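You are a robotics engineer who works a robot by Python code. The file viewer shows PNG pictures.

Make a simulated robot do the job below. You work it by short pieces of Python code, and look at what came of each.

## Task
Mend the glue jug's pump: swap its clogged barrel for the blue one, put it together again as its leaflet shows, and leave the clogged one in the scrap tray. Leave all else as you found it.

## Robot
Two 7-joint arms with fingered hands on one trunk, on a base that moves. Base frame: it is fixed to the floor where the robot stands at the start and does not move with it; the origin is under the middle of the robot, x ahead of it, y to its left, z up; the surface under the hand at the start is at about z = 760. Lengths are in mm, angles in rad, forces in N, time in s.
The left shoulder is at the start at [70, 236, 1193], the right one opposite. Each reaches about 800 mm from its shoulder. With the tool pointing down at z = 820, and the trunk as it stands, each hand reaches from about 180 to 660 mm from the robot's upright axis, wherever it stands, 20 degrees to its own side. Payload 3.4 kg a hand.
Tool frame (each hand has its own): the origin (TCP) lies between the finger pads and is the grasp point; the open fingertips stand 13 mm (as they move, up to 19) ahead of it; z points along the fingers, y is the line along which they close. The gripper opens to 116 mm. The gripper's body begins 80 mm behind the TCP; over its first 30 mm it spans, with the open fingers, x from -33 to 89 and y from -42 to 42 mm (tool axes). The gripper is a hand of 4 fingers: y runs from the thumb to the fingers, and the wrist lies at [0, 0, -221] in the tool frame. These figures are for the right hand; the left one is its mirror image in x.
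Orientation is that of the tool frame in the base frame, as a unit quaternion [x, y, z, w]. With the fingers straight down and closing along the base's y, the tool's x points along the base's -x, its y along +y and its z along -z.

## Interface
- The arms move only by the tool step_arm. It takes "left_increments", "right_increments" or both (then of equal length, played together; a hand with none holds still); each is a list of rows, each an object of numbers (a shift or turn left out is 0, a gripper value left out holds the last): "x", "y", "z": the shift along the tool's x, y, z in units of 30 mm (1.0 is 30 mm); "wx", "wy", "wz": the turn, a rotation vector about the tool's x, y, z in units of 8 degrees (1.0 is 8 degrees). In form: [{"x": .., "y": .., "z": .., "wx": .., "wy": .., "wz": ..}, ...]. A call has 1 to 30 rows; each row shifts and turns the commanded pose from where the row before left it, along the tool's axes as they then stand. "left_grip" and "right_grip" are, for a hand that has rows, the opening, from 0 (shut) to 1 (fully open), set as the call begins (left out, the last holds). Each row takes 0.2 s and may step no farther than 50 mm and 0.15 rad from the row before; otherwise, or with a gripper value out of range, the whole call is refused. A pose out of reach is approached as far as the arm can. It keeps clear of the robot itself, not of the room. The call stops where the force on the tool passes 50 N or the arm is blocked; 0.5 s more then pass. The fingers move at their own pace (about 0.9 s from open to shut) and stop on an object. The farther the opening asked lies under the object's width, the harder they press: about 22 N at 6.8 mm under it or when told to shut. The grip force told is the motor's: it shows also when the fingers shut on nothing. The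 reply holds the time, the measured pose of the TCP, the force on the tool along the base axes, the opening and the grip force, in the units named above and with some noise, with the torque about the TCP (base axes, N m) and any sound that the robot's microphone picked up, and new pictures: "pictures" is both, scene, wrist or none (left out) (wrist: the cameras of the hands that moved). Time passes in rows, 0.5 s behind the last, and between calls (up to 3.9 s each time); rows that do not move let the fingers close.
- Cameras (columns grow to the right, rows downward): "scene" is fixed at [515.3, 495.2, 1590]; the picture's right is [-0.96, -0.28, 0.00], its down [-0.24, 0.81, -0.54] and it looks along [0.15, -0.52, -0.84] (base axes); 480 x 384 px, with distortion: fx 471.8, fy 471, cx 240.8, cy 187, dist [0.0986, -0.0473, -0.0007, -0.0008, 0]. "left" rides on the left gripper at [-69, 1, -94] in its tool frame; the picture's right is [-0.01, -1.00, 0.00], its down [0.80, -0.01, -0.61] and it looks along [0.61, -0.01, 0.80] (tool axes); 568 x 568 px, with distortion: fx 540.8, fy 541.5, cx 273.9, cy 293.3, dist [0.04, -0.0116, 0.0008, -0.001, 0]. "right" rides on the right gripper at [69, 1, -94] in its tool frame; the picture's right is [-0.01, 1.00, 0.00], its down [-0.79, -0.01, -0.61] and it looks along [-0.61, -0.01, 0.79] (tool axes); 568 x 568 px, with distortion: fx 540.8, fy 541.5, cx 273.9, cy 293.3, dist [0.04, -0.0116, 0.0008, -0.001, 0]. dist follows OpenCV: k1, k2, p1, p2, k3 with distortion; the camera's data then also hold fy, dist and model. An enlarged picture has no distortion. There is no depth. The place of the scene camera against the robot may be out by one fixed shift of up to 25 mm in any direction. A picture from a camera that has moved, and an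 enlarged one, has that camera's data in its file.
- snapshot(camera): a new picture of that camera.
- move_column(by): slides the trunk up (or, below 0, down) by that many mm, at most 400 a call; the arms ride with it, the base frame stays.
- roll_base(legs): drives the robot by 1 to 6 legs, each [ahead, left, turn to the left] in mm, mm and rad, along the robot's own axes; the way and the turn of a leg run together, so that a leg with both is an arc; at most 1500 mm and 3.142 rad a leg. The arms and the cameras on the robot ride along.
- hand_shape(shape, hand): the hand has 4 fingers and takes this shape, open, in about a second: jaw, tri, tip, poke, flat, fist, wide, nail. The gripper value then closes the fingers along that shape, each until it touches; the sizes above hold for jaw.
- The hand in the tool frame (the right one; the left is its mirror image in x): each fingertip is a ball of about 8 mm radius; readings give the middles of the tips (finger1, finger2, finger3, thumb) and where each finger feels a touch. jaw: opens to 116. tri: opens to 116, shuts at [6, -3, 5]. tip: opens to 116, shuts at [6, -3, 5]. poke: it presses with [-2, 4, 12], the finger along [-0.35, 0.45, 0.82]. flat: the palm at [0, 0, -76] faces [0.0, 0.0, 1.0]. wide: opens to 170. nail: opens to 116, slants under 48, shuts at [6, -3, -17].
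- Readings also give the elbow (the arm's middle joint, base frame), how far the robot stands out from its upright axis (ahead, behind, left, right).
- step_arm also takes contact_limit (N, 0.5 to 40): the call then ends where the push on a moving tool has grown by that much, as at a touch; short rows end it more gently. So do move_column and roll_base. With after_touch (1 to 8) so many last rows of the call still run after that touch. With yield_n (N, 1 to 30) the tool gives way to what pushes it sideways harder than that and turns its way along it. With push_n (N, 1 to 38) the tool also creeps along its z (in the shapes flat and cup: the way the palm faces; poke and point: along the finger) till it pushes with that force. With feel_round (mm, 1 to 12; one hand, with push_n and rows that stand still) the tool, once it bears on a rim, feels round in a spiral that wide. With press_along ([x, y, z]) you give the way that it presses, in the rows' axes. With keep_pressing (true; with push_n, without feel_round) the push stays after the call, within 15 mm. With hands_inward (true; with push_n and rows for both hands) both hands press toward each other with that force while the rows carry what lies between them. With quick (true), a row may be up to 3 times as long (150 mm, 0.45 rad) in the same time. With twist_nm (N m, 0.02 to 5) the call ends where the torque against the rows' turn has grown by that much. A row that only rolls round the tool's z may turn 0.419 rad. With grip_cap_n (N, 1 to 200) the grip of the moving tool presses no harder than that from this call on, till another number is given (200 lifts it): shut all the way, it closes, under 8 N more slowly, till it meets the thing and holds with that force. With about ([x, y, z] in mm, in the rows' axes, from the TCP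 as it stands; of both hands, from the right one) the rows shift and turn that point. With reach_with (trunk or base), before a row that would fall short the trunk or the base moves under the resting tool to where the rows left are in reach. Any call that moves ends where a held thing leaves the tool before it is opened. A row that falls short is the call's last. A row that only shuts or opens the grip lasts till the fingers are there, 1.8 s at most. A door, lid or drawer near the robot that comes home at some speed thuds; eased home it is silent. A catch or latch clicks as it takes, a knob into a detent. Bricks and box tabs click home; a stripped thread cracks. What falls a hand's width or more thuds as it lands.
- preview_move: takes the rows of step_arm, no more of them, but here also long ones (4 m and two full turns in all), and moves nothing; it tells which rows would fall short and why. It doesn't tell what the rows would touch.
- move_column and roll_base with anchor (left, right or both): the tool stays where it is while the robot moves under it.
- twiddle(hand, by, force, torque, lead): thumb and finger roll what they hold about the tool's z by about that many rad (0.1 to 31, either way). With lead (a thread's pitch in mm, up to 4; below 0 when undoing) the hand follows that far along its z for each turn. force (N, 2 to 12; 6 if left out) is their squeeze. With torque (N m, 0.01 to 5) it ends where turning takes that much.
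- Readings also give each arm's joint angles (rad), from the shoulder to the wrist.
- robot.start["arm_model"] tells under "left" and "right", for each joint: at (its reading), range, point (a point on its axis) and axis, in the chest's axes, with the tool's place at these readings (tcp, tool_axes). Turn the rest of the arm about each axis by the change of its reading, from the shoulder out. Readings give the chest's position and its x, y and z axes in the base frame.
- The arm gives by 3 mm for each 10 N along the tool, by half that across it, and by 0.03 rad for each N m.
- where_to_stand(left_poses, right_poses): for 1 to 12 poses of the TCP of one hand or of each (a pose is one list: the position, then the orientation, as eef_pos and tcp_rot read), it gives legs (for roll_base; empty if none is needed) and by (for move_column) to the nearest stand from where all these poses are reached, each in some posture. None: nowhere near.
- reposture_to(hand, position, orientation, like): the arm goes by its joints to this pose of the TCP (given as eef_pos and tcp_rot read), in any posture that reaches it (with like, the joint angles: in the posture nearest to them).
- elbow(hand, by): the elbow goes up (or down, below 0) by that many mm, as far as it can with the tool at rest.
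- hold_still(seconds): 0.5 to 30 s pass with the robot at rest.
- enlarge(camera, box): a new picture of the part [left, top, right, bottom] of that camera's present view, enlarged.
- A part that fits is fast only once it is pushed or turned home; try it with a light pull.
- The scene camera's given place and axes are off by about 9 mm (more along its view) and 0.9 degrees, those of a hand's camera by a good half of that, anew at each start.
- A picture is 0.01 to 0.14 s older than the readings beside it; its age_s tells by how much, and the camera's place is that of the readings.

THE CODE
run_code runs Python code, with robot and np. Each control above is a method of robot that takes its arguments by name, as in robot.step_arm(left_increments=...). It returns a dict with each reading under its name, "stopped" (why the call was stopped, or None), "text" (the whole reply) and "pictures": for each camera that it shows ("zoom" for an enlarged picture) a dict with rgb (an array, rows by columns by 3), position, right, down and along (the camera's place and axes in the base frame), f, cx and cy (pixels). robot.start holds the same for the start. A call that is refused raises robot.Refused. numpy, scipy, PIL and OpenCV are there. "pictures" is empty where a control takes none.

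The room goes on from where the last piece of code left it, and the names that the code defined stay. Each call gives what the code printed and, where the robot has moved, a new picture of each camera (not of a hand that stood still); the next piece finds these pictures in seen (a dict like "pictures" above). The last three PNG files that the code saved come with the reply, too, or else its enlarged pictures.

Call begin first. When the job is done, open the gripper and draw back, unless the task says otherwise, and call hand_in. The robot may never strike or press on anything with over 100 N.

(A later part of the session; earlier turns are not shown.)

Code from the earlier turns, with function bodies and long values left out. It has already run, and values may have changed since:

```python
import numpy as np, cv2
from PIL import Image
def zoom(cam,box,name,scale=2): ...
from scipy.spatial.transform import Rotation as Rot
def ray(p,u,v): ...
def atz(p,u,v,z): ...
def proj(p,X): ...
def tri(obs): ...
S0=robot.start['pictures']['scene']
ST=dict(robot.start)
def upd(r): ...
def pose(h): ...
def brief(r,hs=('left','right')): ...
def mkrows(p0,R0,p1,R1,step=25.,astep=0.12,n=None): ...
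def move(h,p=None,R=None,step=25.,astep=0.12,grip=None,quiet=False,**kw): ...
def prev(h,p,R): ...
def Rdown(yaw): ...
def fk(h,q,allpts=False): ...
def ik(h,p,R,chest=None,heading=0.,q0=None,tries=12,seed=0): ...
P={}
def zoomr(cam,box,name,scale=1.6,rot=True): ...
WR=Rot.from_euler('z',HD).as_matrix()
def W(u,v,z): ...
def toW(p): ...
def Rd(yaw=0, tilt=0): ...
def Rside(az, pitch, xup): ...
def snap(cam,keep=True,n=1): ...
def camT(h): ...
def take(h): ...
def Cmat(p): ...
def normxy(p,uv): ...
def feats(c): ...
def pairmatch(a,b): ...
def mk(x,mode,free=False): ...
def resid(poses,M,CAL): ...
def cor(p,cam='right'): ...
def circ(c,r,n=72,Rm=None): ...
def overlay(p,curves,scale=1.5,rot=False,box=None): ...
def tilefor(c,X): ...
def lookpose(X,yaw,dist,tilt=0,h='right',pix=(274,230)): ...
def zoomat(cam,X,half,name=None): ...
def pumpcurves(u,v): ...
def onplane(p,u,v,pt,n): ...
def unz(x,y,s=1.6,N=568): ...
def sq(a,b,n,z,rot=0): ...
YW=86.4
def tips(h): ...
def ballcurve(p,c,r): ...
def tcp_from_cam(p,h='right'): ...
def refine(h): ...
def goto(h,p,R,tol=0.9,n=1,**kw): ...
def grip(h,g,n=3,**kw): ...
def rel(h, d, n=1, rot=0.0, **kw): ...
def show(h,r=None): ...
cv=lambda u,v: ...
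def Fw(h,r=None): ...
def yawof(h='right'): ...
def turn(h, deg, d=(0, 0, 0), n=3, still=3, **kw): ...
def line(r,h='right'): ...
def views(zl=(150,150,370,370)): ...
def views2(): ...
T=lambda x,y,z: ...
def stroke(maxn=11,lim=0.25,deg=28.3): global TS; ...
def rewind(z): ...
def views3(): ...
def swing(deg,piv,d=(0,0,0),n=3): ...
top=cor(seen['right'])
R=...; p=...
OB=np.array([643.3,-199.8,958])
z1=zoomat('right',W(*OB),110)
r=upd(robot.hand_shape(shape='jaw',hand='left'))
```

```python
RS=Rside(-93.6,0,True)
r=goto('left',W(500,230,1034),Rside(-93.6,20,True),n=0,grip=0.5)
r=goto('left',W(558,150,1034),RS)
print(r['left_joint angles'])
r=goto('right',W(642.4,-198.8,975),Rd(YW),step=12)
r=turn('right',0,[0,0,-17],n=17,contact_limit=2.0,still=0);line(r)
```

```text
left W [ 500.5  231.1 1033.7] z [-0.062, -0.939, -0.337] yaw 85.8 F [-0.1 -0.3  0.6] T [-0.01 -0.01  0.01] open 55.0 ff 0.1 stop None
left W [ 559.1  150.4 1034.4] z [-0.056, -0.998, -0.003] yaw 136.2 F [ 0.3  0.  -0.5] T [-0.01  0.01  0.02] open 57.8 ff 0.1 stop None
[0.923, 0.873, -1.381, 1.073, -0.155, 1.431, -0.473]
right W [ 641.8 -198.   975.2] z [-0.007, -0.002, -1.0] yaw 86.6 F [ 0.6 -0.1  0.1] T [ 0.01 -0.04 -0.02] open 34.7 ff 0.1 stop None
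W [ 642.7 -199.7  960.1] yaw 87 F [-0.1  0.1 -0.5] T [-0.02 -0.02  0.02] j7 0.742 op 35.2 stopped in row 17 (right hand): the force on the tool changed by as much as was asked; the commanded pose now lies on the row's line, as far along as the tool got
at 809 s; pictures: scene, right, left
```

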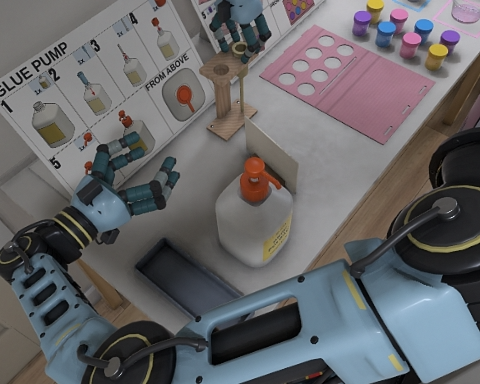

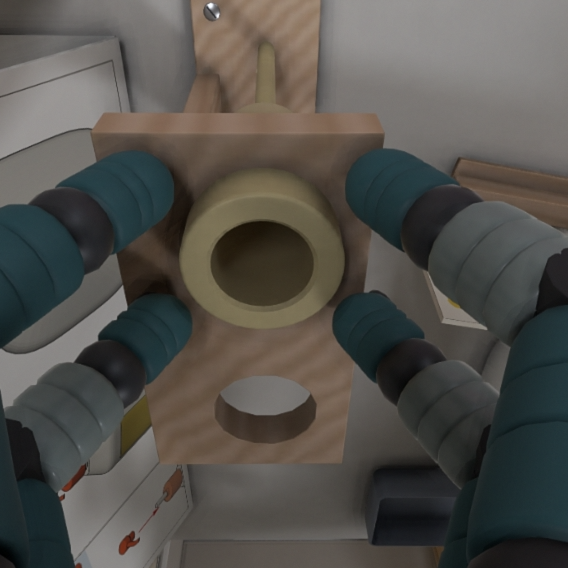

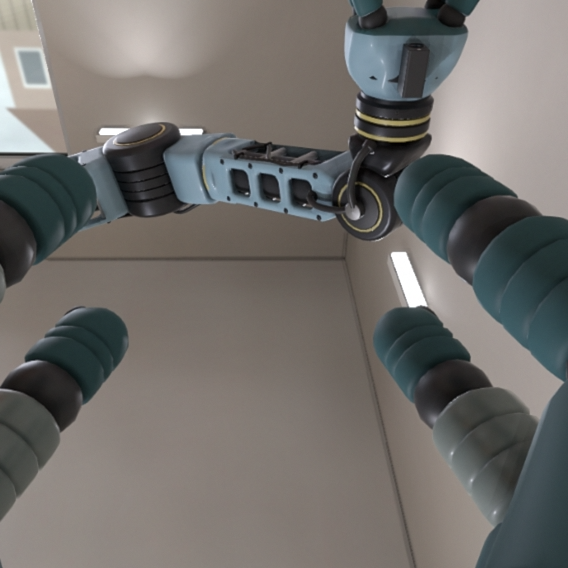

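```python
r=grip('right',0.2,n=4)
r=turn('right',0,[0,0,-1.2],n=3,still=3);line(r)
r=grip('right',0.0,n=8,grip_cap_n=6)
r=turn('right',0,[0,0,12],n=8,contact_limit=4,still=0);line(r);show('right',r)
ok=all(t is not None for t in r.get('right_touch',[None]))
if ok and not r['stopped']:
    r=turn('right',0,[0,0,68],n=12,contact_limit=3,still=0);line(r)
    if not r['stopped']:
        r=turn('right',0,[0,0,130],n=13,contact_limit=3,still=0);line(r);show('right',r)
zoom('scene',[195,0,285,80],'b.png')
```

```text
right W [ 642.1 -200.   959.6] z [-0.005, -0.004, -1.0] yaw 86.4 F [0.  0.2 0.1] T [ 0.02  0.01 -0.01] open 23.9 ff 0.1 stop None
  tips [[18.8, 18.3, 4.9], [-19.0, 20.0, 4.4], [-18.7, -20.2, 4.6], [17.2, -20.2, 4.0]]
W [ 643.7 -199.2  960.4] yaw 86 F [ 0.4 -0.4  1.2] T [ 0.02 -0.06  0.  ] j7 0.744 op 23.7  
right W [ 643.6 -199.6  958.9] z [-0.004, -0.002, -1.0] yaw 86.4 F [0.5 0.  2.3] T [ 0.08 -0.04  0.  ] open 17.0 ff 6.4 stop None
   | right_touch: [[14.2, 10.8, 4.2], [-13.2, 11.0, 3.7], [-16.1, -13.8, 7.7], [13.9, -10.8, 4.4]]
  tips [[18.3, 14.9, 3.5], [-18.9, 15.4, 3.7], [-19.6, -15.5, 3.9], [19.6, -15.2, 3.9]]
W [ 643.4 -199.4  970.9] yaw 86 F [ 0.  -0.3 -0.6] T [ 0.01 -0.03 -0.01] j7 0.75 op 17.0  
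right W [ 643.4 -199.4  970.9] z [-0.005, -0.004, -1.0] yaw 86.5 F [ 0.  -0.3 -0.6] T [ 0.01 -0.03 -0.01] open 17.0 ff 6.4 stop None
   | right_touch: [[14.0, 9.8, 4.4], [-14.5, 11.0, 3.9], [-13.5, -11.1, 4.0], [13.8, -11.3, 3.7]]
W [ 642.4 -198.6 1039.4] yaw 87 F [-0.6 -0.7  0. ] T [-0.02 -0.02  0.03] j7 0.773 op 17.0  
W [ 643.5 -198.4 1170.4] yaw 86 F [-0.7 -0.5  1.4] T [-0.01 -0.    0.  ] j7 0.754 op 16.9  
right W [ 643.5 -198.4 1170.4] z [-0.006, -0.003, -1.0] yaw 86.5 F [-0.7 -0.5  1.4] T [-0.01 -0.    0.  ] open 16.9 ff 6.0 stop None
   | right_touch: [[13.5, 9.9, 3.7], [-13.7, 10.9, 4.6], [-14.7, -11.7, 4.2], [13.5, -12.1, 4.2]]
at 825 s; pictures: scene, right, b.png
```

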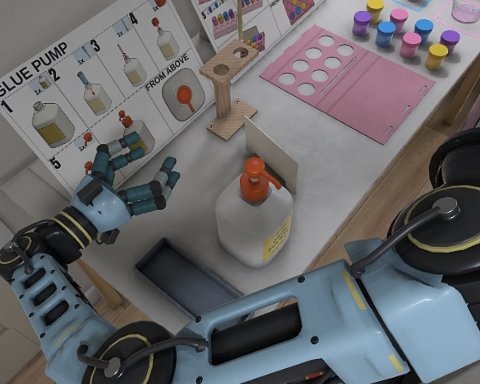

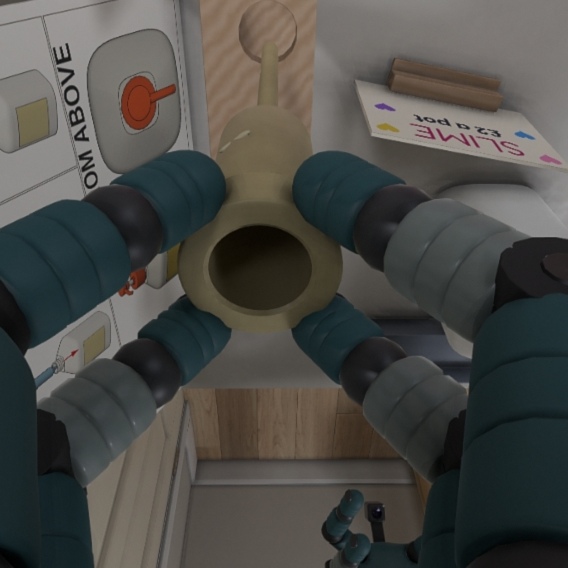

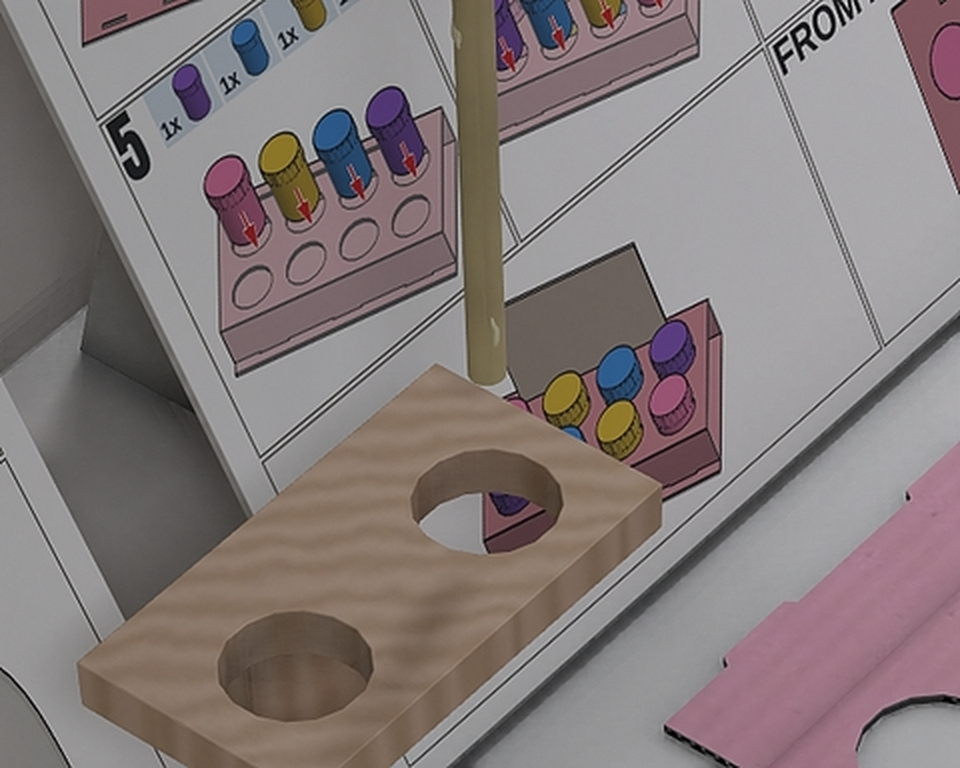

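```python
r=goto('right',W(555,15,1170),Rd(YW),n=0,step=18)
r=goto('right',W(550,20,1081),Rd(YW),step=12,n=0)
p,R=pose('right');ax=p+R@np.array([0,0,47.])
r=goto('left',ax-RS[:,2]*45,RS,step=15)
r=goto('left',ax-RS[:,2]*4.5,RS,step=8,contact_limit=2.5)
zs=zoomat('scene',ax,60);Image.fromarray(zs['rgb']).resize((960,768),Image.LANCZOS).save('a.png')
```

```text
right W [ 554.6   15.3 1171.7] z [0.003, 0.0, -1.0] yaw 86.4 F [-0.6 -0.4  1.5] T [-0.01  0.01 -0.01] open 16.7 ff 6.4 stop None
   | right_touch: [[14.0, 10.1, 4.3], [-14.1, 10.9, 4.2], [-14.7, -11.5, 4.2], [13.9, -10.8, 4.2]]
right W [ 549.7   19.9 1080.3] z [0.002, -0.001, -1.0] yaw 86.4 F [-0.6 -0.2 -0.7] T [0.01 0.   0.01] open 16.9 ff 6.0 stop None
   | right_touch: [[14.4, 9.5, 3.1], [-13.8, 10.5, 3.9], [-15.8, -11.1, 4.4], [14.0, -10.5, 4.3]]
left W [ 552.    65.5 1032.9] z [-0.06, -0.998, 0.001] yaw -8.4 F [-0.2  0.   0.3] T [-0.01  0.01 -0.01] open 57.8 ff 0.0 stop None
left W [ 549.1   23.  1032.3] z [-0.068, -0.998, -0.002] yaw 98.8 F [ 0.4 -0.5  0.4] T [ 0.01 -0.02 -0.03] open 57.8 ff 0.0 stop None
at 837 s; pictures: scene, right, left, a.png
```

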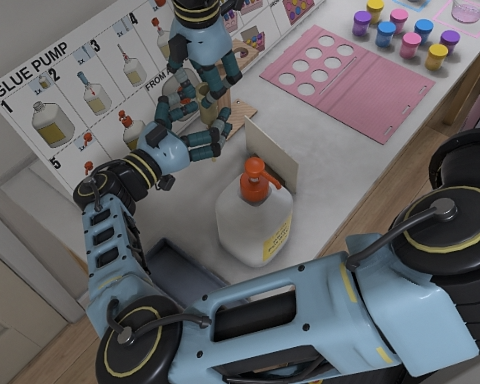

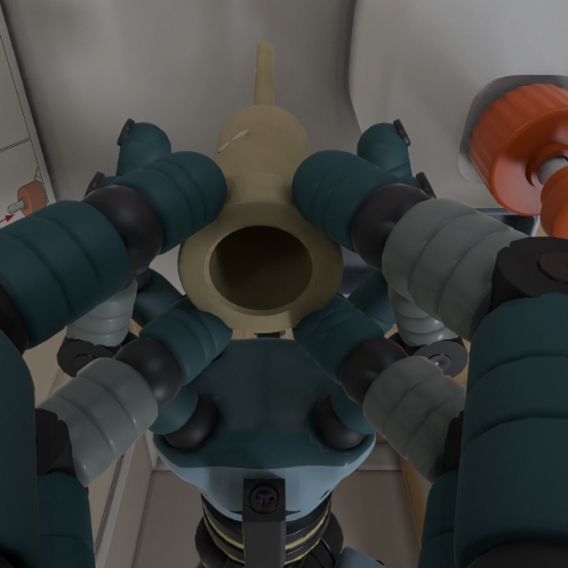

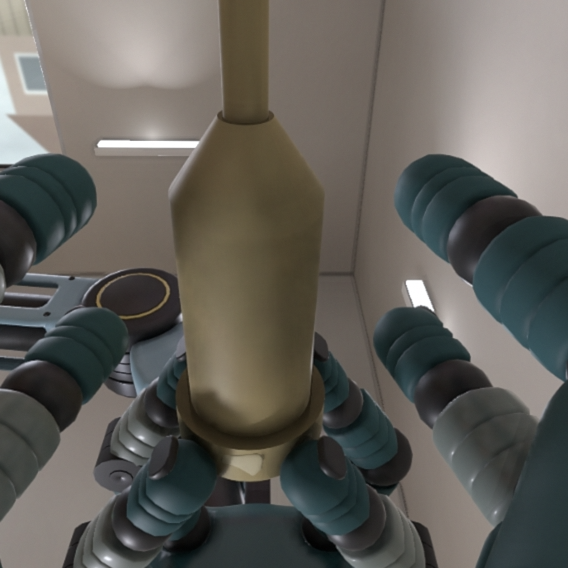

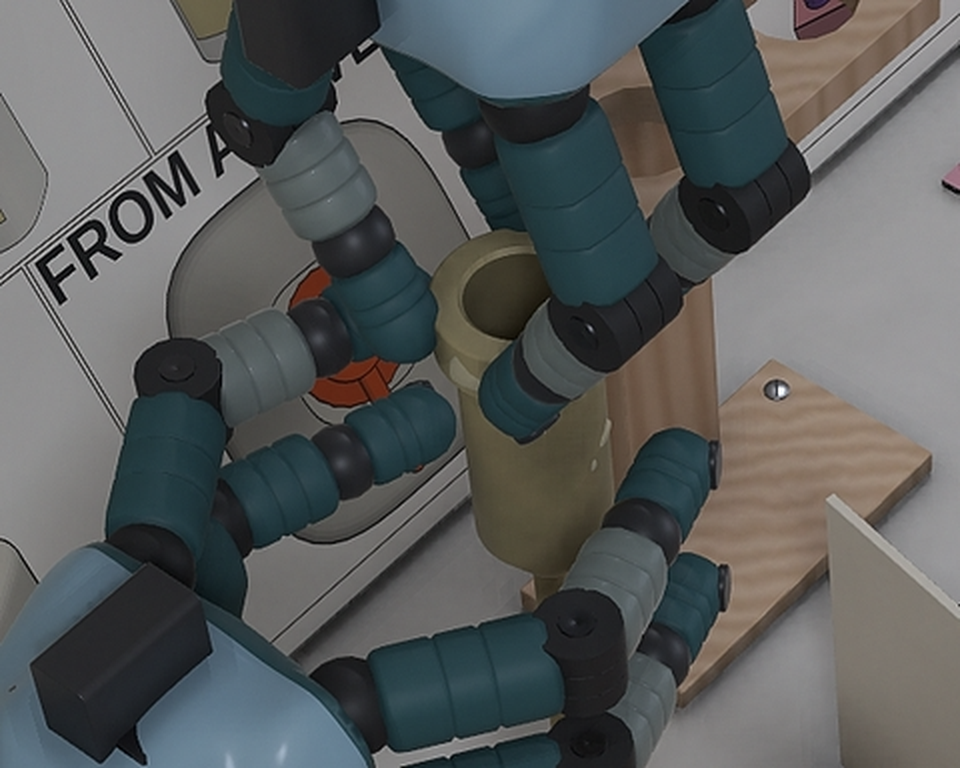

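```python
rel('left',[0,0,2.5],n=2,contact_limit=2.5)
r=grip('left',0.0,n=8,grip_cap_n=6)
r=grip('left',0.0,n=3,grip_cap_n=10)
show('right',r)
zs=zoomat('scene',ax,60);Image.fromarray(zs['rgb']).resize((960,768),Image.LANCZOS).save('a.png')
```

```text
left W [ 550.9   25.1 1034.2] z [-0.069, -0.998, -0.003] yaw 80.8 F [ 0.5  0.2 -0.2] T [ 0.03  0.01 -0.02] open 57.8 ff 0.1 stop None
left W [ 550.5   22.8 1034.4] z [-0.068, -0.998, -0.002] yaw 97.8 F [-0.4 -0.5  0.1] T [ 0.02 -0.02 -0.03] open 24.7 ff 6.1 stop None
   | left_touch: [[-19.0, 15.1, 2.9], [18.8, 15.5, 2.7], [19.0, -13.8, 3.4], [-19.7, -13.9, 3.2]]
  tips [[-18.5, 20.8, 5.1], [19.2, 20.8, 4.8], [18.7, -19.6, 3.9], [-19.0, -20.4, 4.8]]
left W [ 550.5   22.7 1034.4] z [-0.066, -0.998, -0.005] yaw 86.5 F [-0.6 -1.3  0.5] T [ 0.    0.   -0.06] open 25.0 ff 9.7 stop None
   | left_touch: [[-18.9, 14.8, 3.1], [18.7, 16.4, 2.5], [19.3, -13.7, 3.3], [-18.6, -13.8, 3.0]]
  tips [[-18.6, 19.2, 5.3], [18.8, 21.2, 4.3], [19.9, -19.1, 3.8], [-19.6, -19.0, 4.1]]
right W [ 549.6   19.7 1079.7] z [0.002, -0.001, -1.0] yaw 86.0 F [ 0.4  1.4 -0.8] T [0.05 0.03 0.02] open 17.1 ff 5.7 stop None
   | right_touch: [[13.3, 10.7, 3.5], [-14.1, 11.1, 4.3], [-14.4, -11.3, 4.5], [14.0, -10.9, 3.5]]
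at 842 s; pictures: scene, left, a.png
```

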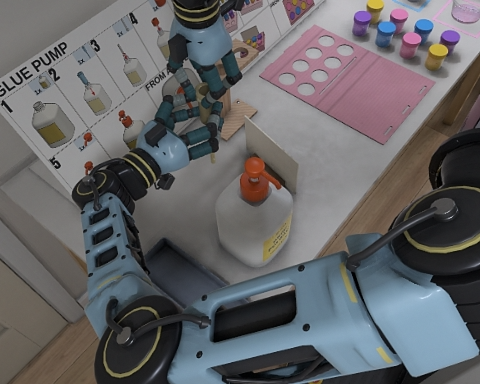

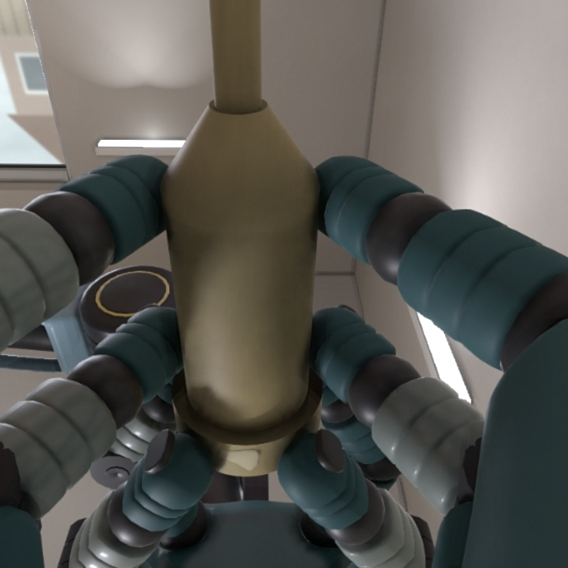

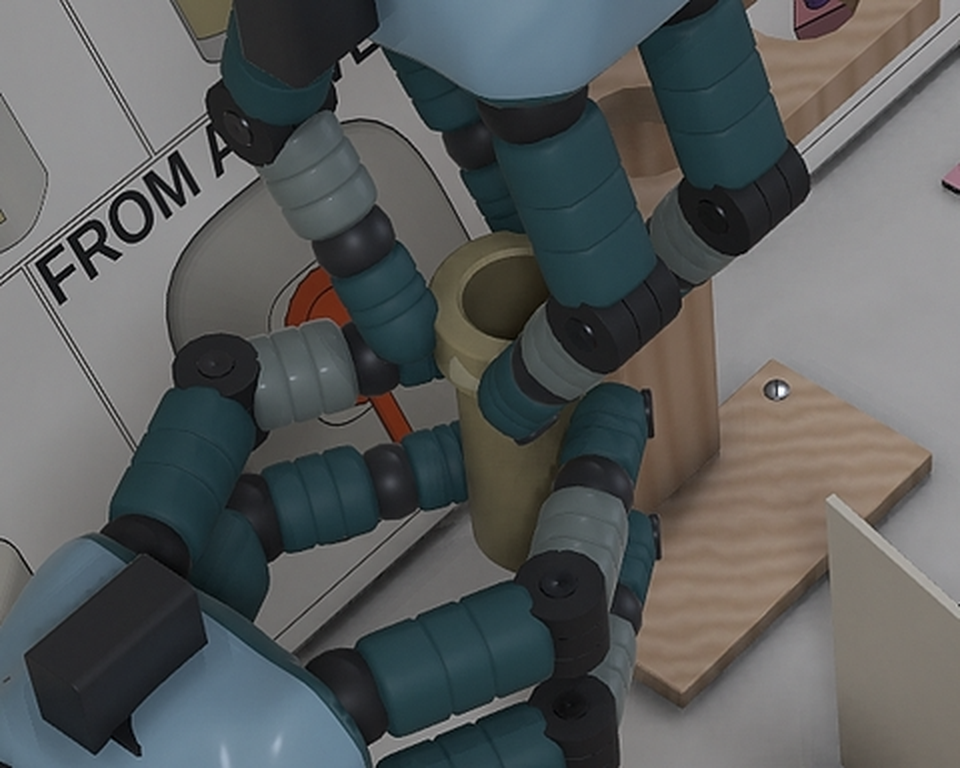

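```python
r=grip('right',0.27,n=4)
if not r.get('right_touch') or all(t is None for t in r['right_touch']):
    r=rel('right',[0,0,50],n=8,contact_limit=3)
    r=goto('right',W(480,-150,1150),Rd(YW),n=0,grip=0.8)
show('left',r)
RT=Rd(-4.3)
R1=Rot.from_rotvec(RS[:,2]*np.pi/2).as_matrix()@RS;R2=Rot.from_rotvec(-RS[:,2]*np.pi/2).as_matrix()@RS
RM=R1 if (WR.T@R1[:,0])[0]<0 else R2
print(WR.T@RM)
print([(a,b) for a,b,c in ik('left',W(500,215,1034),RM,tries=6)[:2]])
print([(a,b) for a,b,c in ik('left',W(480,215,980),RT,tries=6)[:3]])
```

```text
right W [ 549.4   19.5 1080. ] z [0.0, -0.003, -1.0] yaw 85.9 F [0.2 0.6 0. ] T [ 0.   -0.03 -0.03] open 33.0 ff 0.1 stop None
  tips [[19.0, 23.9, 4.1], [-19.2, 24.1, 4.3], [-18.9, -24.0, 3.6], [19.4, -23.4, 4.1]]
right W [ 549.6   20.4 1129.7] z [0.001, -0.002, -1.0] yaw 85.9 F [0.1 0.6 0.2] T [ 0.01 -0.01  0.  ] open 33.0 ff 0.0 stop None
right W [ 481.2 -151.6 1151. ] z [-0.001, -0.003, -1.0] yaw 86.5 F [ 0.5  0.1 -0.1] T [0.01 0.   0.  ] open 93.1 ff 0.1 stop None
left W [ 550.6   22.3 1034.4] z [-0.07, -0.998, -0.005] yaw 86.4 F [ 0.  -0.3 -0.1] T [-0.02 -0.01  0.02] open 25.3 ff 9.6 stop None
   | left_touch: [[-18.1, 15.0, 3.1], [19.1, 15.4, 3.0], [19.1, -14.1, 3.6], [-18.6, -14.5, 2.9]]
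[[-1.   -0.   -0.06]
 [ 0.06 -0.   -1.  ]
 [ 0.   -1.    0.  ]]
[(0.46, [0.57, 1.04, -0.96, 1.21, -0.32, 1.55, -2.0]), (0.36, [0.31, 0.85, -0.42, 1.21, -0.66, 1.65, -1.81])]
[(0.47, [1.23, 1.11, -1.49, 2.04, 1.33, -1.44, 2.44]), (0.18, [-0.98, 2.33, 0.54, 2.04, 1.72, -0.9, 2.46]), (0.18, [-0.97, 2.33, 0.54, 2.04, -1.42, 0.9, -0.68])]
at 849 s; pictures: scene, right, left
```

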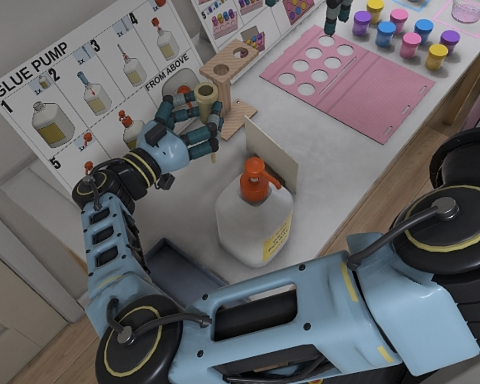

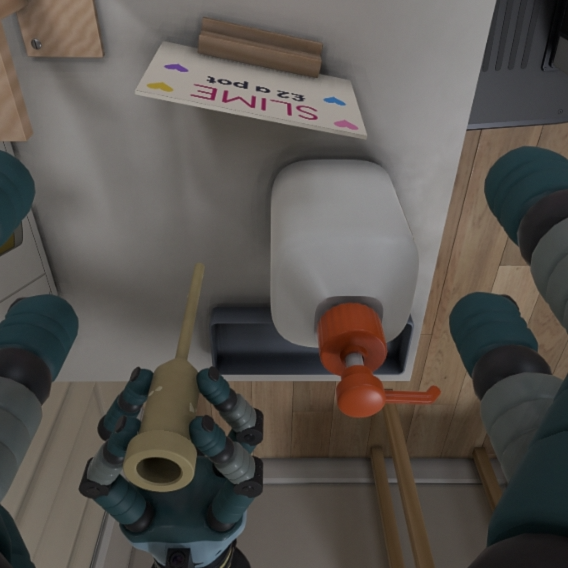

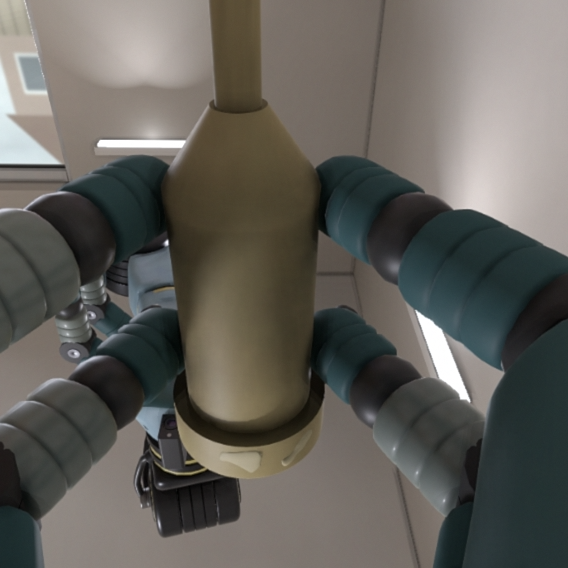

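```python
r=goto('left',W(545,215,1034),RS,n=0,step=15)
p0,R0=pose('left');p1=W(480,214,990)
rv=Rot.from_matrix(R0.T@RT).as_rotvec()
for s in np.linspace(0,1,6):
    R=R0@Rot.from_rotvec(rv*s).as_matrix();p=p0+(p1-p0)*s
    print(toW(p+R@np.array([-146,0,3])).round(),'wrist',toW(p-221*R[:,2]).round())
prev('left',p1,RT)
```

```text
left W [ 543.6  217.2 1034.6] z [-0.054, -0.999, -0.0] yaw 19.9 F [0.  0.2 0.1] T [-0.03  0.01 -0.02] open 25.3 ff 9.9 stop None
   | left_touch: [[-18.6, 14.8, 3.7], [18.9, 15.5, 3.4], [19.6, -13.6, 2.5], [-18.3, -13.7, 2.5]]
[543. 214. 889.] wrist [ 555.  438. 1035.]
[571. 241. 887.] wrist [ 588.  422. 1084.]
[599. 255. 901.] wrist [ 599.  384. 1136.]
[621. 252. 927.] wrist [ 583.  330. 1180.]
[631. 234. 958.] wrist [ 542.  270. 1207.]
[626. 203. 987.] wrist [ 480.  214. 1211.]
every row is in reach
left fingertips at the last pose, as now bent (base frame): [[745.0, 233.0, 986.0], [711.0, 249.0, 986.0], [695.0, 213.0, 986.0], [729.0, 197.0, 986.0]]
at 852 s; pictures: scene, left
```

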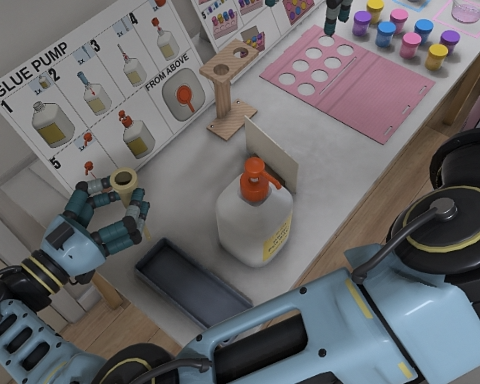

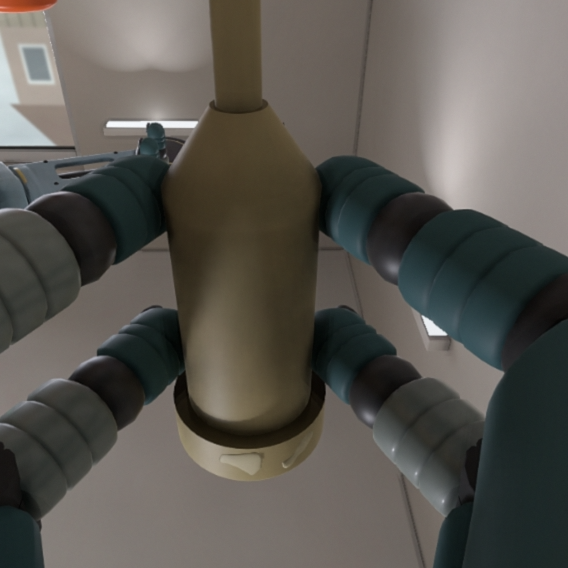

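```python
r=goto('left',W(480,214,990),RT,n=0,astep=0.1)
print(r['left_joint angles'])
r=goto('left',W(410.6,218.4,835),RT,step=15,contact_limit=3)
print(r['left_joint angles'])
r=goto('right',W(520,20,1120),Rd(YW),n=0)
```

```text
left W [480.  215.4 989.8] z [-0.0, -0.005, -1.0] yaw -4.5 F [-0.1  0.4  0.5] T [-0.01 -0.   -0.02] open 25.5 ff 10.3 stop None
   | left_touch: [[-19.3, 15.4, 3.3], [19.2, 13.6, 2.1], [19.5, -13.6, 1.4], [-18.9, -14.1, 2.9]]
[1.361, 1.124, -1.618, 2.059, -1.765, 1.4, -0.698]
left W [410.7 218.8 834.8] z [0.001, 0.008, -1.0] yaw -4.1 F [-0.6 -0.6  0.6] T [ 0.01 -0.03  0.  ] open 24.0 ff 10.0 stop None
   | left_touch: [[-19.2, 15.0, 3.0], [18.3, 14.0, 2.2], [18.5, -13.9, 1.5], [-18.9, -14.0, 2.9]]
[1.03, 1.084, -1.791, 2.0, -2.157, 1.082, -0.543]
right W [ 519.    23.4 1119.3] z [0.002, 0.0, -1.0] yaw 86.6 F [-0.1  0.8 -0.2] T [0.05 0.02 0.  ] open 93.1 ff 0.1 stop None
at 867 s; pictures: scene, right, left
```

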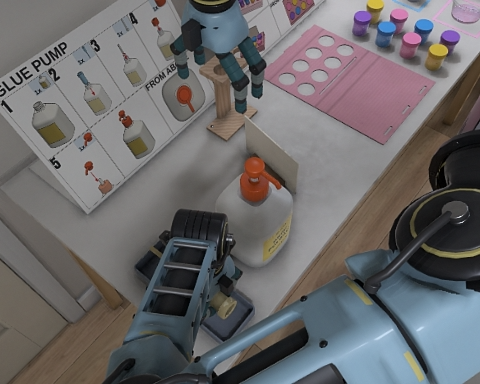

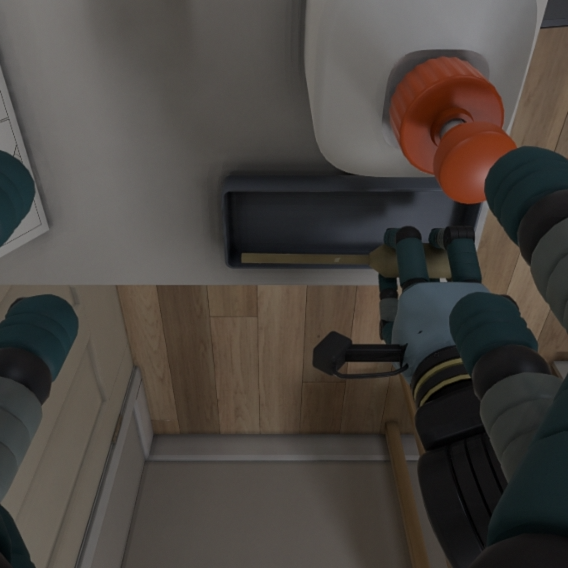

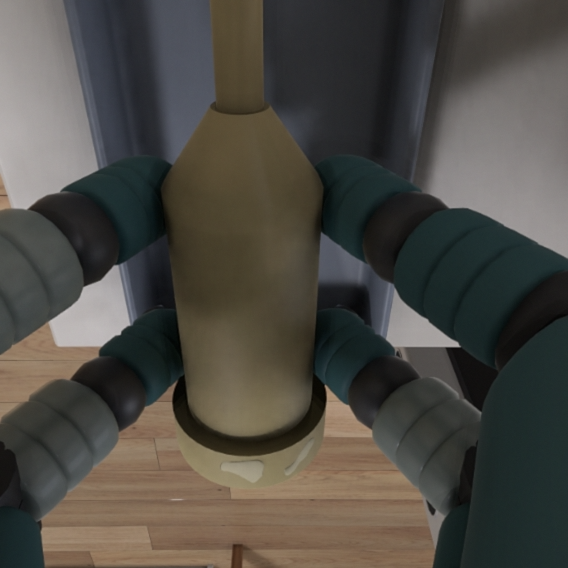

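```python
r=robot.hold_still(seconds=0.5)
print(r['text'])
try:
    upd(r)
except Exception as e: print(e)
from PIL import Image
s=robot.snapshot(camera='scene'); Image.fromarray(s['pictures']['scene']['rgb']).resize((960,768)).save('sc.png')
s=robot.snapshot(camera='left'); Image.fromarray(s['pictures']['left']['rgb']).save('lf.png')
```

```text
t: 867.3
left_eef_pos: [656.8, 251.0, 835.0]
left_tcp_rot: [0.203, 0.979, 0.002, 0.002]
left_wrist_force: [0.8, 0.5, 0.7]
left_mean force: [-0.02, 0.43, -0.06]
left_ft_torque: [0.02, 0.02, -0.01]
left_opening: 23.5
left_finger_force: 10.1
left_shape: jaw
left_fingertips: [[-18.5, 19.2, 3.5], [18.3, 18.5, 4.7], [19.9, -19.1, 3.8], [-19.3, -18.7, 4.9]]
left_touch: [[-18.7, 14.9, 3.2], [18.7, 13.8, 1.7], [19.0, -13.8, 1.7], [-18.6, -13.9, 2.9]]
left_joint angles: [1.035, 1.096, -1.782, 2.016, -2.15, 1.094, -0.546]
left_elbow: [593.4, 505.9, 1210.8]
right_eef_pos: [693.0, 29.7, 1118.4]
right_tcp_rot: [-0.553, 0.833, -0.002, 0.001]
right_wrist_force: [-1.5, 0.1, -0.1]
right_mean force: [0.11, 0.24, -0.08]
right_ft_torque: [0.02, -0.01, -0.04]
right_opening: 93.1
right_finger_force: 0.0
right_shape: jaw
right_fingertips: [[19.2, 54.7, 5.2], [-19.2, 53.4, 4.8], [-19.2, -53.4, 5.2], [19.4, -55.2, 5.1]]
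right_joint angles: [1.607, 0.105, -1.468, 1.431, -1.555, 1.679, 1.391]
right_elbow: [502.2, -205.8, 1307.4]
trunk travel left (down, up): [-800.0, 140.0]
robot x, y, heading: [254.5, 130.3, -0.34]
stands out: [520.0, 263.0, 536.0, 299.0]
chest position: [256.4, 130.2, 1294.0]
chest axes: [[0.943, -0.3327, -0.0027], [0.3327, 0.943, -0.0014], [0.003, 0.0004, 1.0]]
at 867 s; pictures: scene, sc.png, lf.png
```

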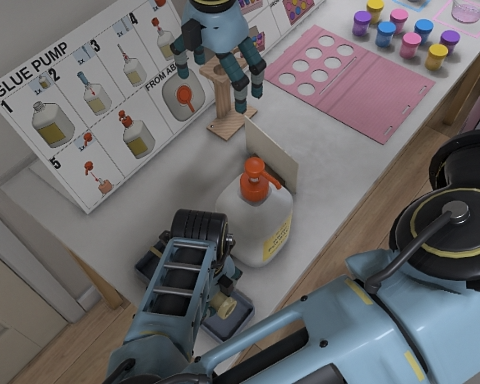

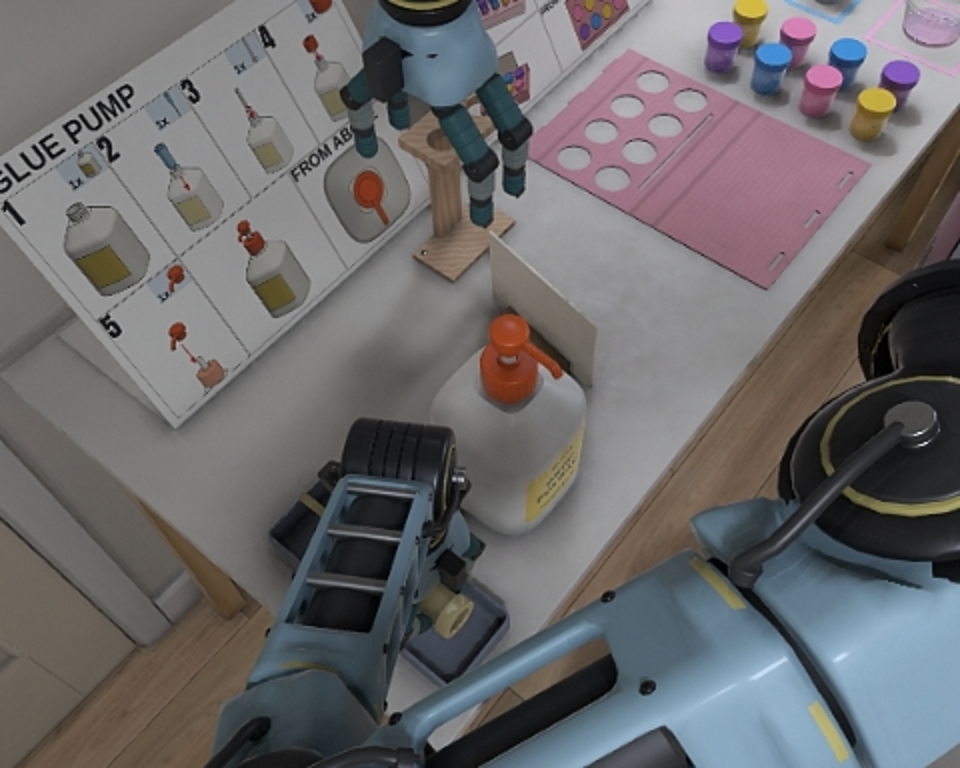

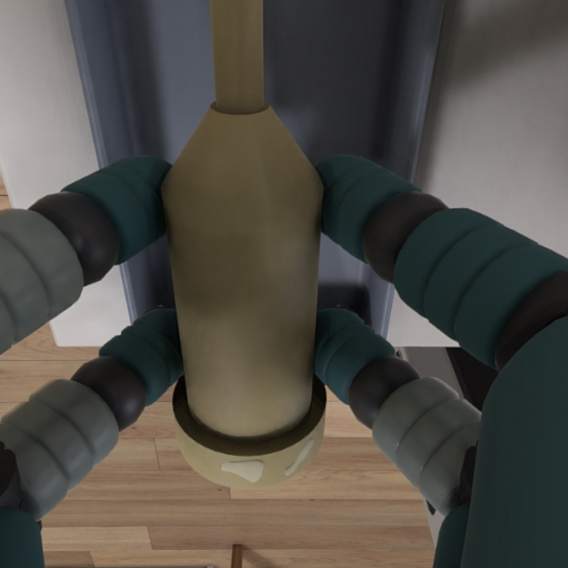

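```python
r=rel('left',[0,0,-33],n=8,contact_limit=3)
line(r,'left')
s=robot.snapshot(camera='left'); Image.fromarray(s['pictures']['left']['rgb']).save('lf.png')
```

```text
left W [410.3 218.9 802.5] z [0.001, 0.005, -1.0] yaw -4.0 F [ 0.3  1.  -0.6] T [-0.01 -0.01  0.01] open 23.3 ff 10.3 stop None
   | left_touch: [[-19.8, 14.6, 2.9], [18.5, 15.3, 3.0], [18.8, -14.2, 2.0], [-18.5, -13.5, 3.5]]
W [410.3 218.9 802.5] yaw -4 F [ 0.3  1.  -0.6] T [-0.01 -0.01  0.01] j7 -0.545 op 23.3
at 869 s; pictures: scene, left, lf.png
```

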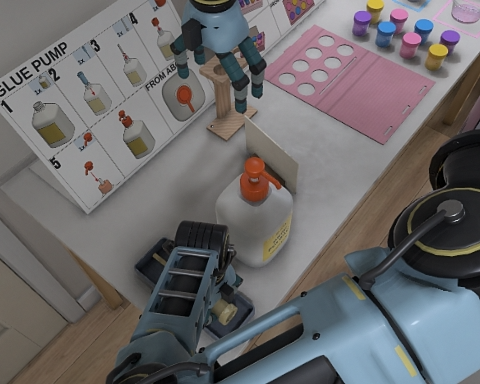

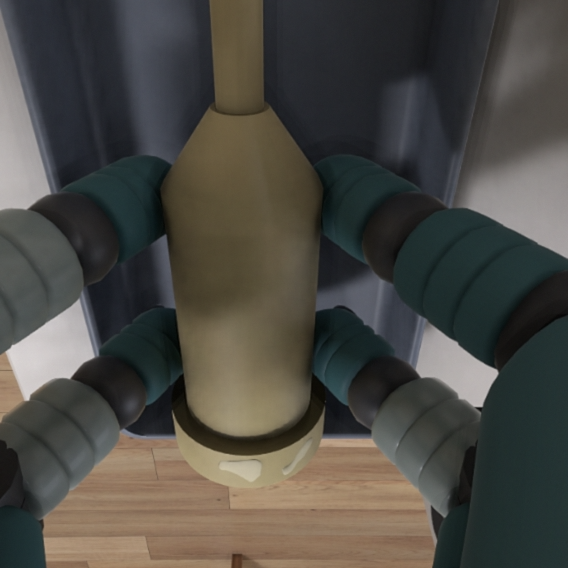

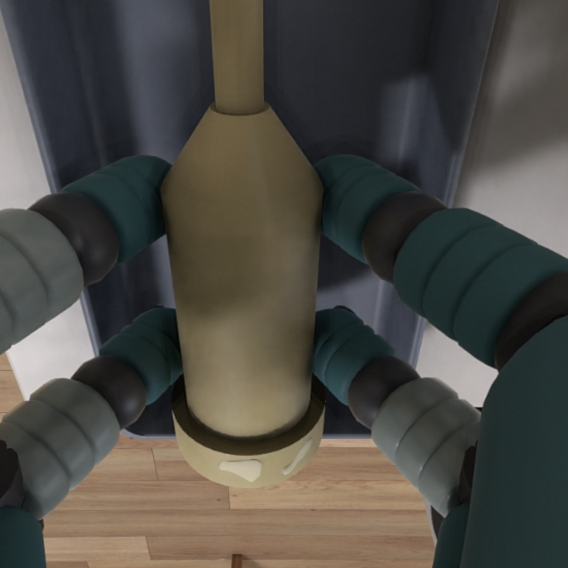

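```python
r=rel('left',[0,0,-26],n=20,contact_limit=2.5)
line(r,'left')
r=robot.hold_still(seconds=0.6);upd(r);print(r['left_mean force'],r['left_ft_torque'],r['left_touch'])
robot.enlarge(camera='scene',box=[120,220,280,360])
```

```text
left W [410.2 219.6 779.2] z [0.001, 0.005, -1.0] yaw -4.0 F [-0.4 -0.9  0.7] T [-0.03  0.08 -0.01] open 24.3 ff 9.9 stop stopped in row 20 (left hand): the force on the tool changed by as much as was asked; the commanded pose now lies on the row's line, as far along as the tool got
   | left_touch: [[-18.6, 14.9, 2.1], [19.3, 13.5, 2.3], [17.7, -12.7, 2.0], [-18.6, -12.4, 2.9]]
   | stopped in row 20 (left hand): the force on the tool changed by as much as was asked; the commanded pose now lies on the row's line, as far along as the tool got
W [410.2 219.6 779.2] yaw -4 F [-0.4 -0.9  0.7] T [-0.03  0.08 -0.01] j7 -0.545 op 24.3 stopped in row 20 (left hand): the force on the tool changed by as much as was asked; the commanded pose now lies on the row's line, as far along as the tool got 
[-0.27, 0.19, 0.18] [0.02, -0.03, -0.01] [[-19.2, 14.6, 3.8], [19.3, 13.5, 3.0], [18.4, -12.8, 1.0], [-18.9, -13.4, 2.1]]
at 874 s; pictures: scene, left, 1307_zoom.png
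```

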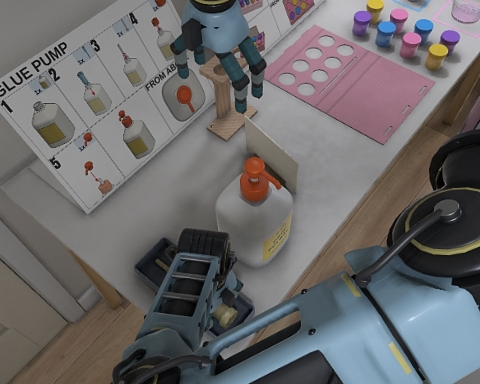

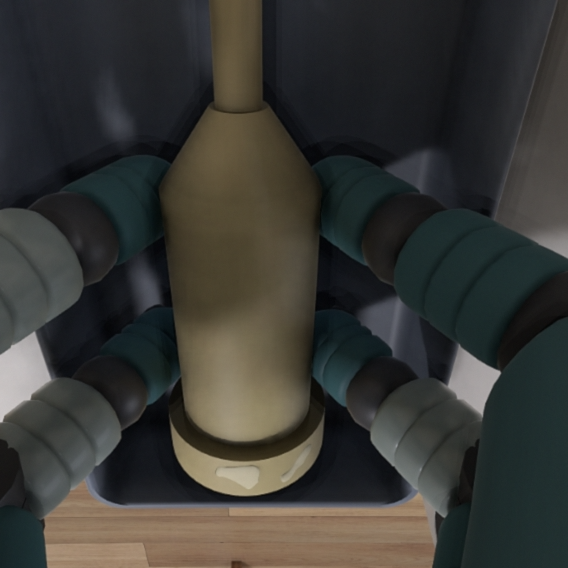

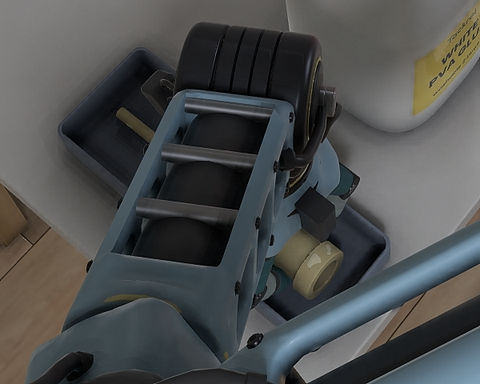

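```python
r=grip('left',0.30,n=5)
line(r,'left')
r=robot.hold_still(seconds=1.0);upd(r);print(r['left_mean force'],r['left_ft_torque'],r.get('left_touch'))
```

```text
left W [411.3 219.  782.9] z [0.005, 0.005, -1.0] yaw -4.0 F [-0.1  0.6  3. ] T [0.03 0.   0.06] open 33.9 ff 0.1 stop None
   | left_touch: [[-18.6, 40.1, -7.1], [18.6, 40.0, -7.0], [18.8, -39.4, -8.2], [-17.9, -39.1, -7.2]]
  tips [[-18.8, 25.1, 3.7], [18.8, 25.3, 4.6], [18.7, -22.9, 3.4], [-19.3, -24.2, 4.1]]
W [411.3 219.  782.9] yaw -4 F [-0.1  0.6  3. ] T [0.03 0.   0.06] j7 -0.543 op 33.9  
[-0.4, 0.15, 9.43] [0.0, 0.02, 0.01] [[-19.4, 38.9, -6.0], [19.4, 39.7, -6.3], [19.4, -38.9, -7.2], [-19.5, -39.3, -6.8]]
at 878 s; pictures: scene, left
```

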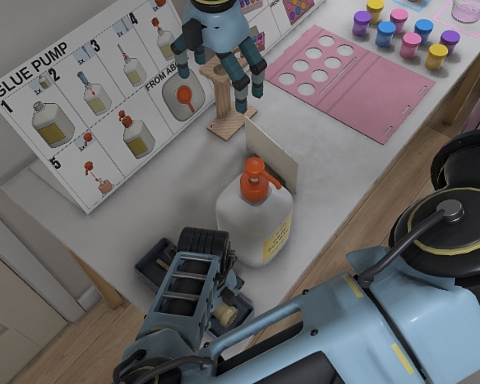

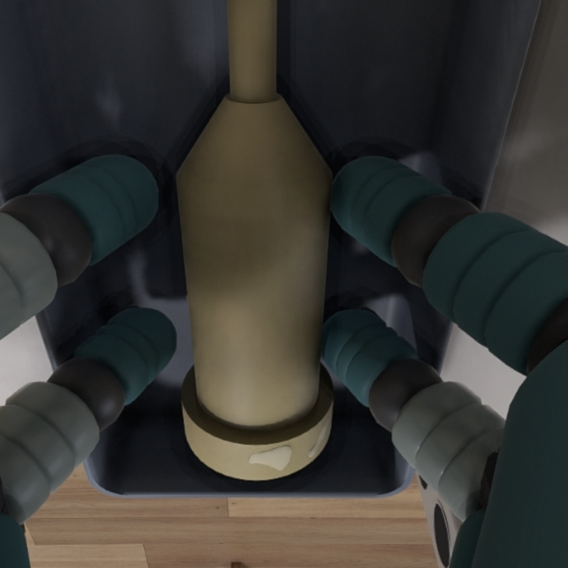

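```python
r=rel('left',[0,0,14],n=7)
line(r,'left')
r=robot.hold_still(seconds=0.6);upd(r);print(r['left_mean force'],r['left_ft_torque'],r.get('left_touch'))
```

```text
left W [411.2 218.2 794.9] z [0.002, 0.006, -1.0] yaw -4.1 F [-0.7 -0.4 -0.5] T [ 0.01  0.03 -0.03] open 33.5 ff 0.0 stop None
W [411.2 218.2 794.9] yaw -4 F [-0.7 -0.4 -0.5] T [ 0.01  0.03 -0.03] j7 -0.543 op 33.5  
[0.16, 0.08, 0.03] [0.04, 0.01, 0.0] None
at 881 s; pictures: scene, left
```

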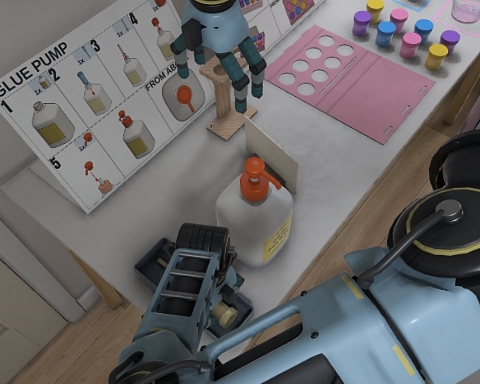

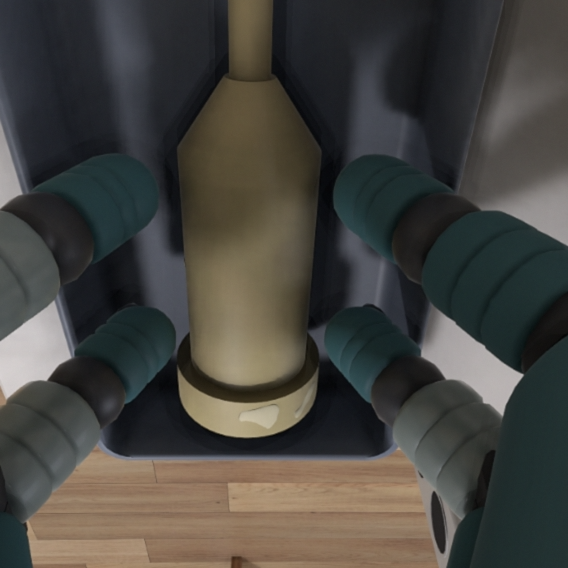

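```python
r=rel('left',[0,0,40],n=5,contact_limit=6)
r=rel('left',[0,0,130],n=8)
line(r,'left')
r=grip('left',0.8,n=4)
```

```text
left W [410.8 218.3 834.3] z [0.001, 0.007, -1.0] yaw -4.1 F [ 0.3 -0.8  0.5] T [0.   0.   0.02] open 33.5 ff 0.0 stop None
left W [410.9 216.9 963. ] z [0.001, 0.006, -1.0] yaw -4.1 F [ 0.2 -0.  -1. ] T [-0.    0.01 -0.03] open 33.5 ff 0.1 stop None
W [410.9 216.9 963. ] yaw -4 F [ 0.2 -0.  -1. ] T [-0.    0.01 -0.03] j7 -0.574 op 33.5  
left W [411.9 217.5 964.1] z [0.001, 0.006, -1.0] yaw -4.1 F [ 0.  -0.1 -0.3] T [0.03 0.   0.01] open 92.6 ff 0.1 stop None
  tips [[-19.6, 54.4, 5.1], [19.0, 54.3, 4.6], [19.6, -53.8, 5.3], [-19.1, -53.8, 5.4]]
at 886 s; pictures: scene, left
```

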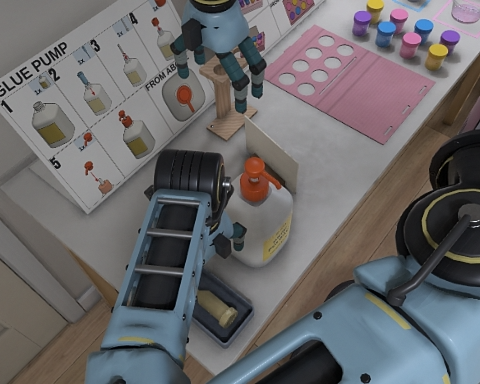

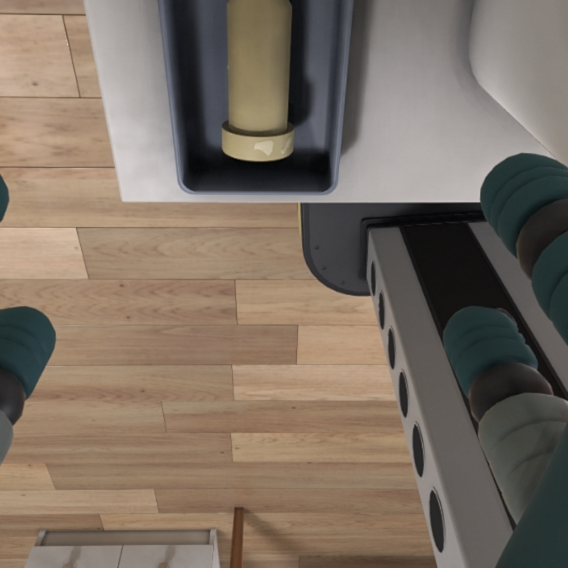

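```python
print(prev('left',W(330,400,1000),pose('left')[1]))
print(prev('left',W(300,430,980),pose('left')[1]))
Image.fromarray(S0 if isinstance(S0,np.ndarray) else S0['rgb']).resize((960,768)).save('s0.png')
```

```text
every row is in reach
left fingertips at the last pose, as now bent (base frame): [[679.0, 491.0, 995.0], [644.0, 506.0, 995.0], [601.0, 407.0, 995.0], [636.0, 392.0, 995.0]]
None
every row is in reach
left fingertips at the last pose, as now bent (base frame): [[660.0, 529.0, 976.0], [626.0, 544.0, 976.0], [582.0, 445.0, 975.0], [617.0, 430.0, 975.0]]
None
at 886 s; pictures: scene, s0.png
```

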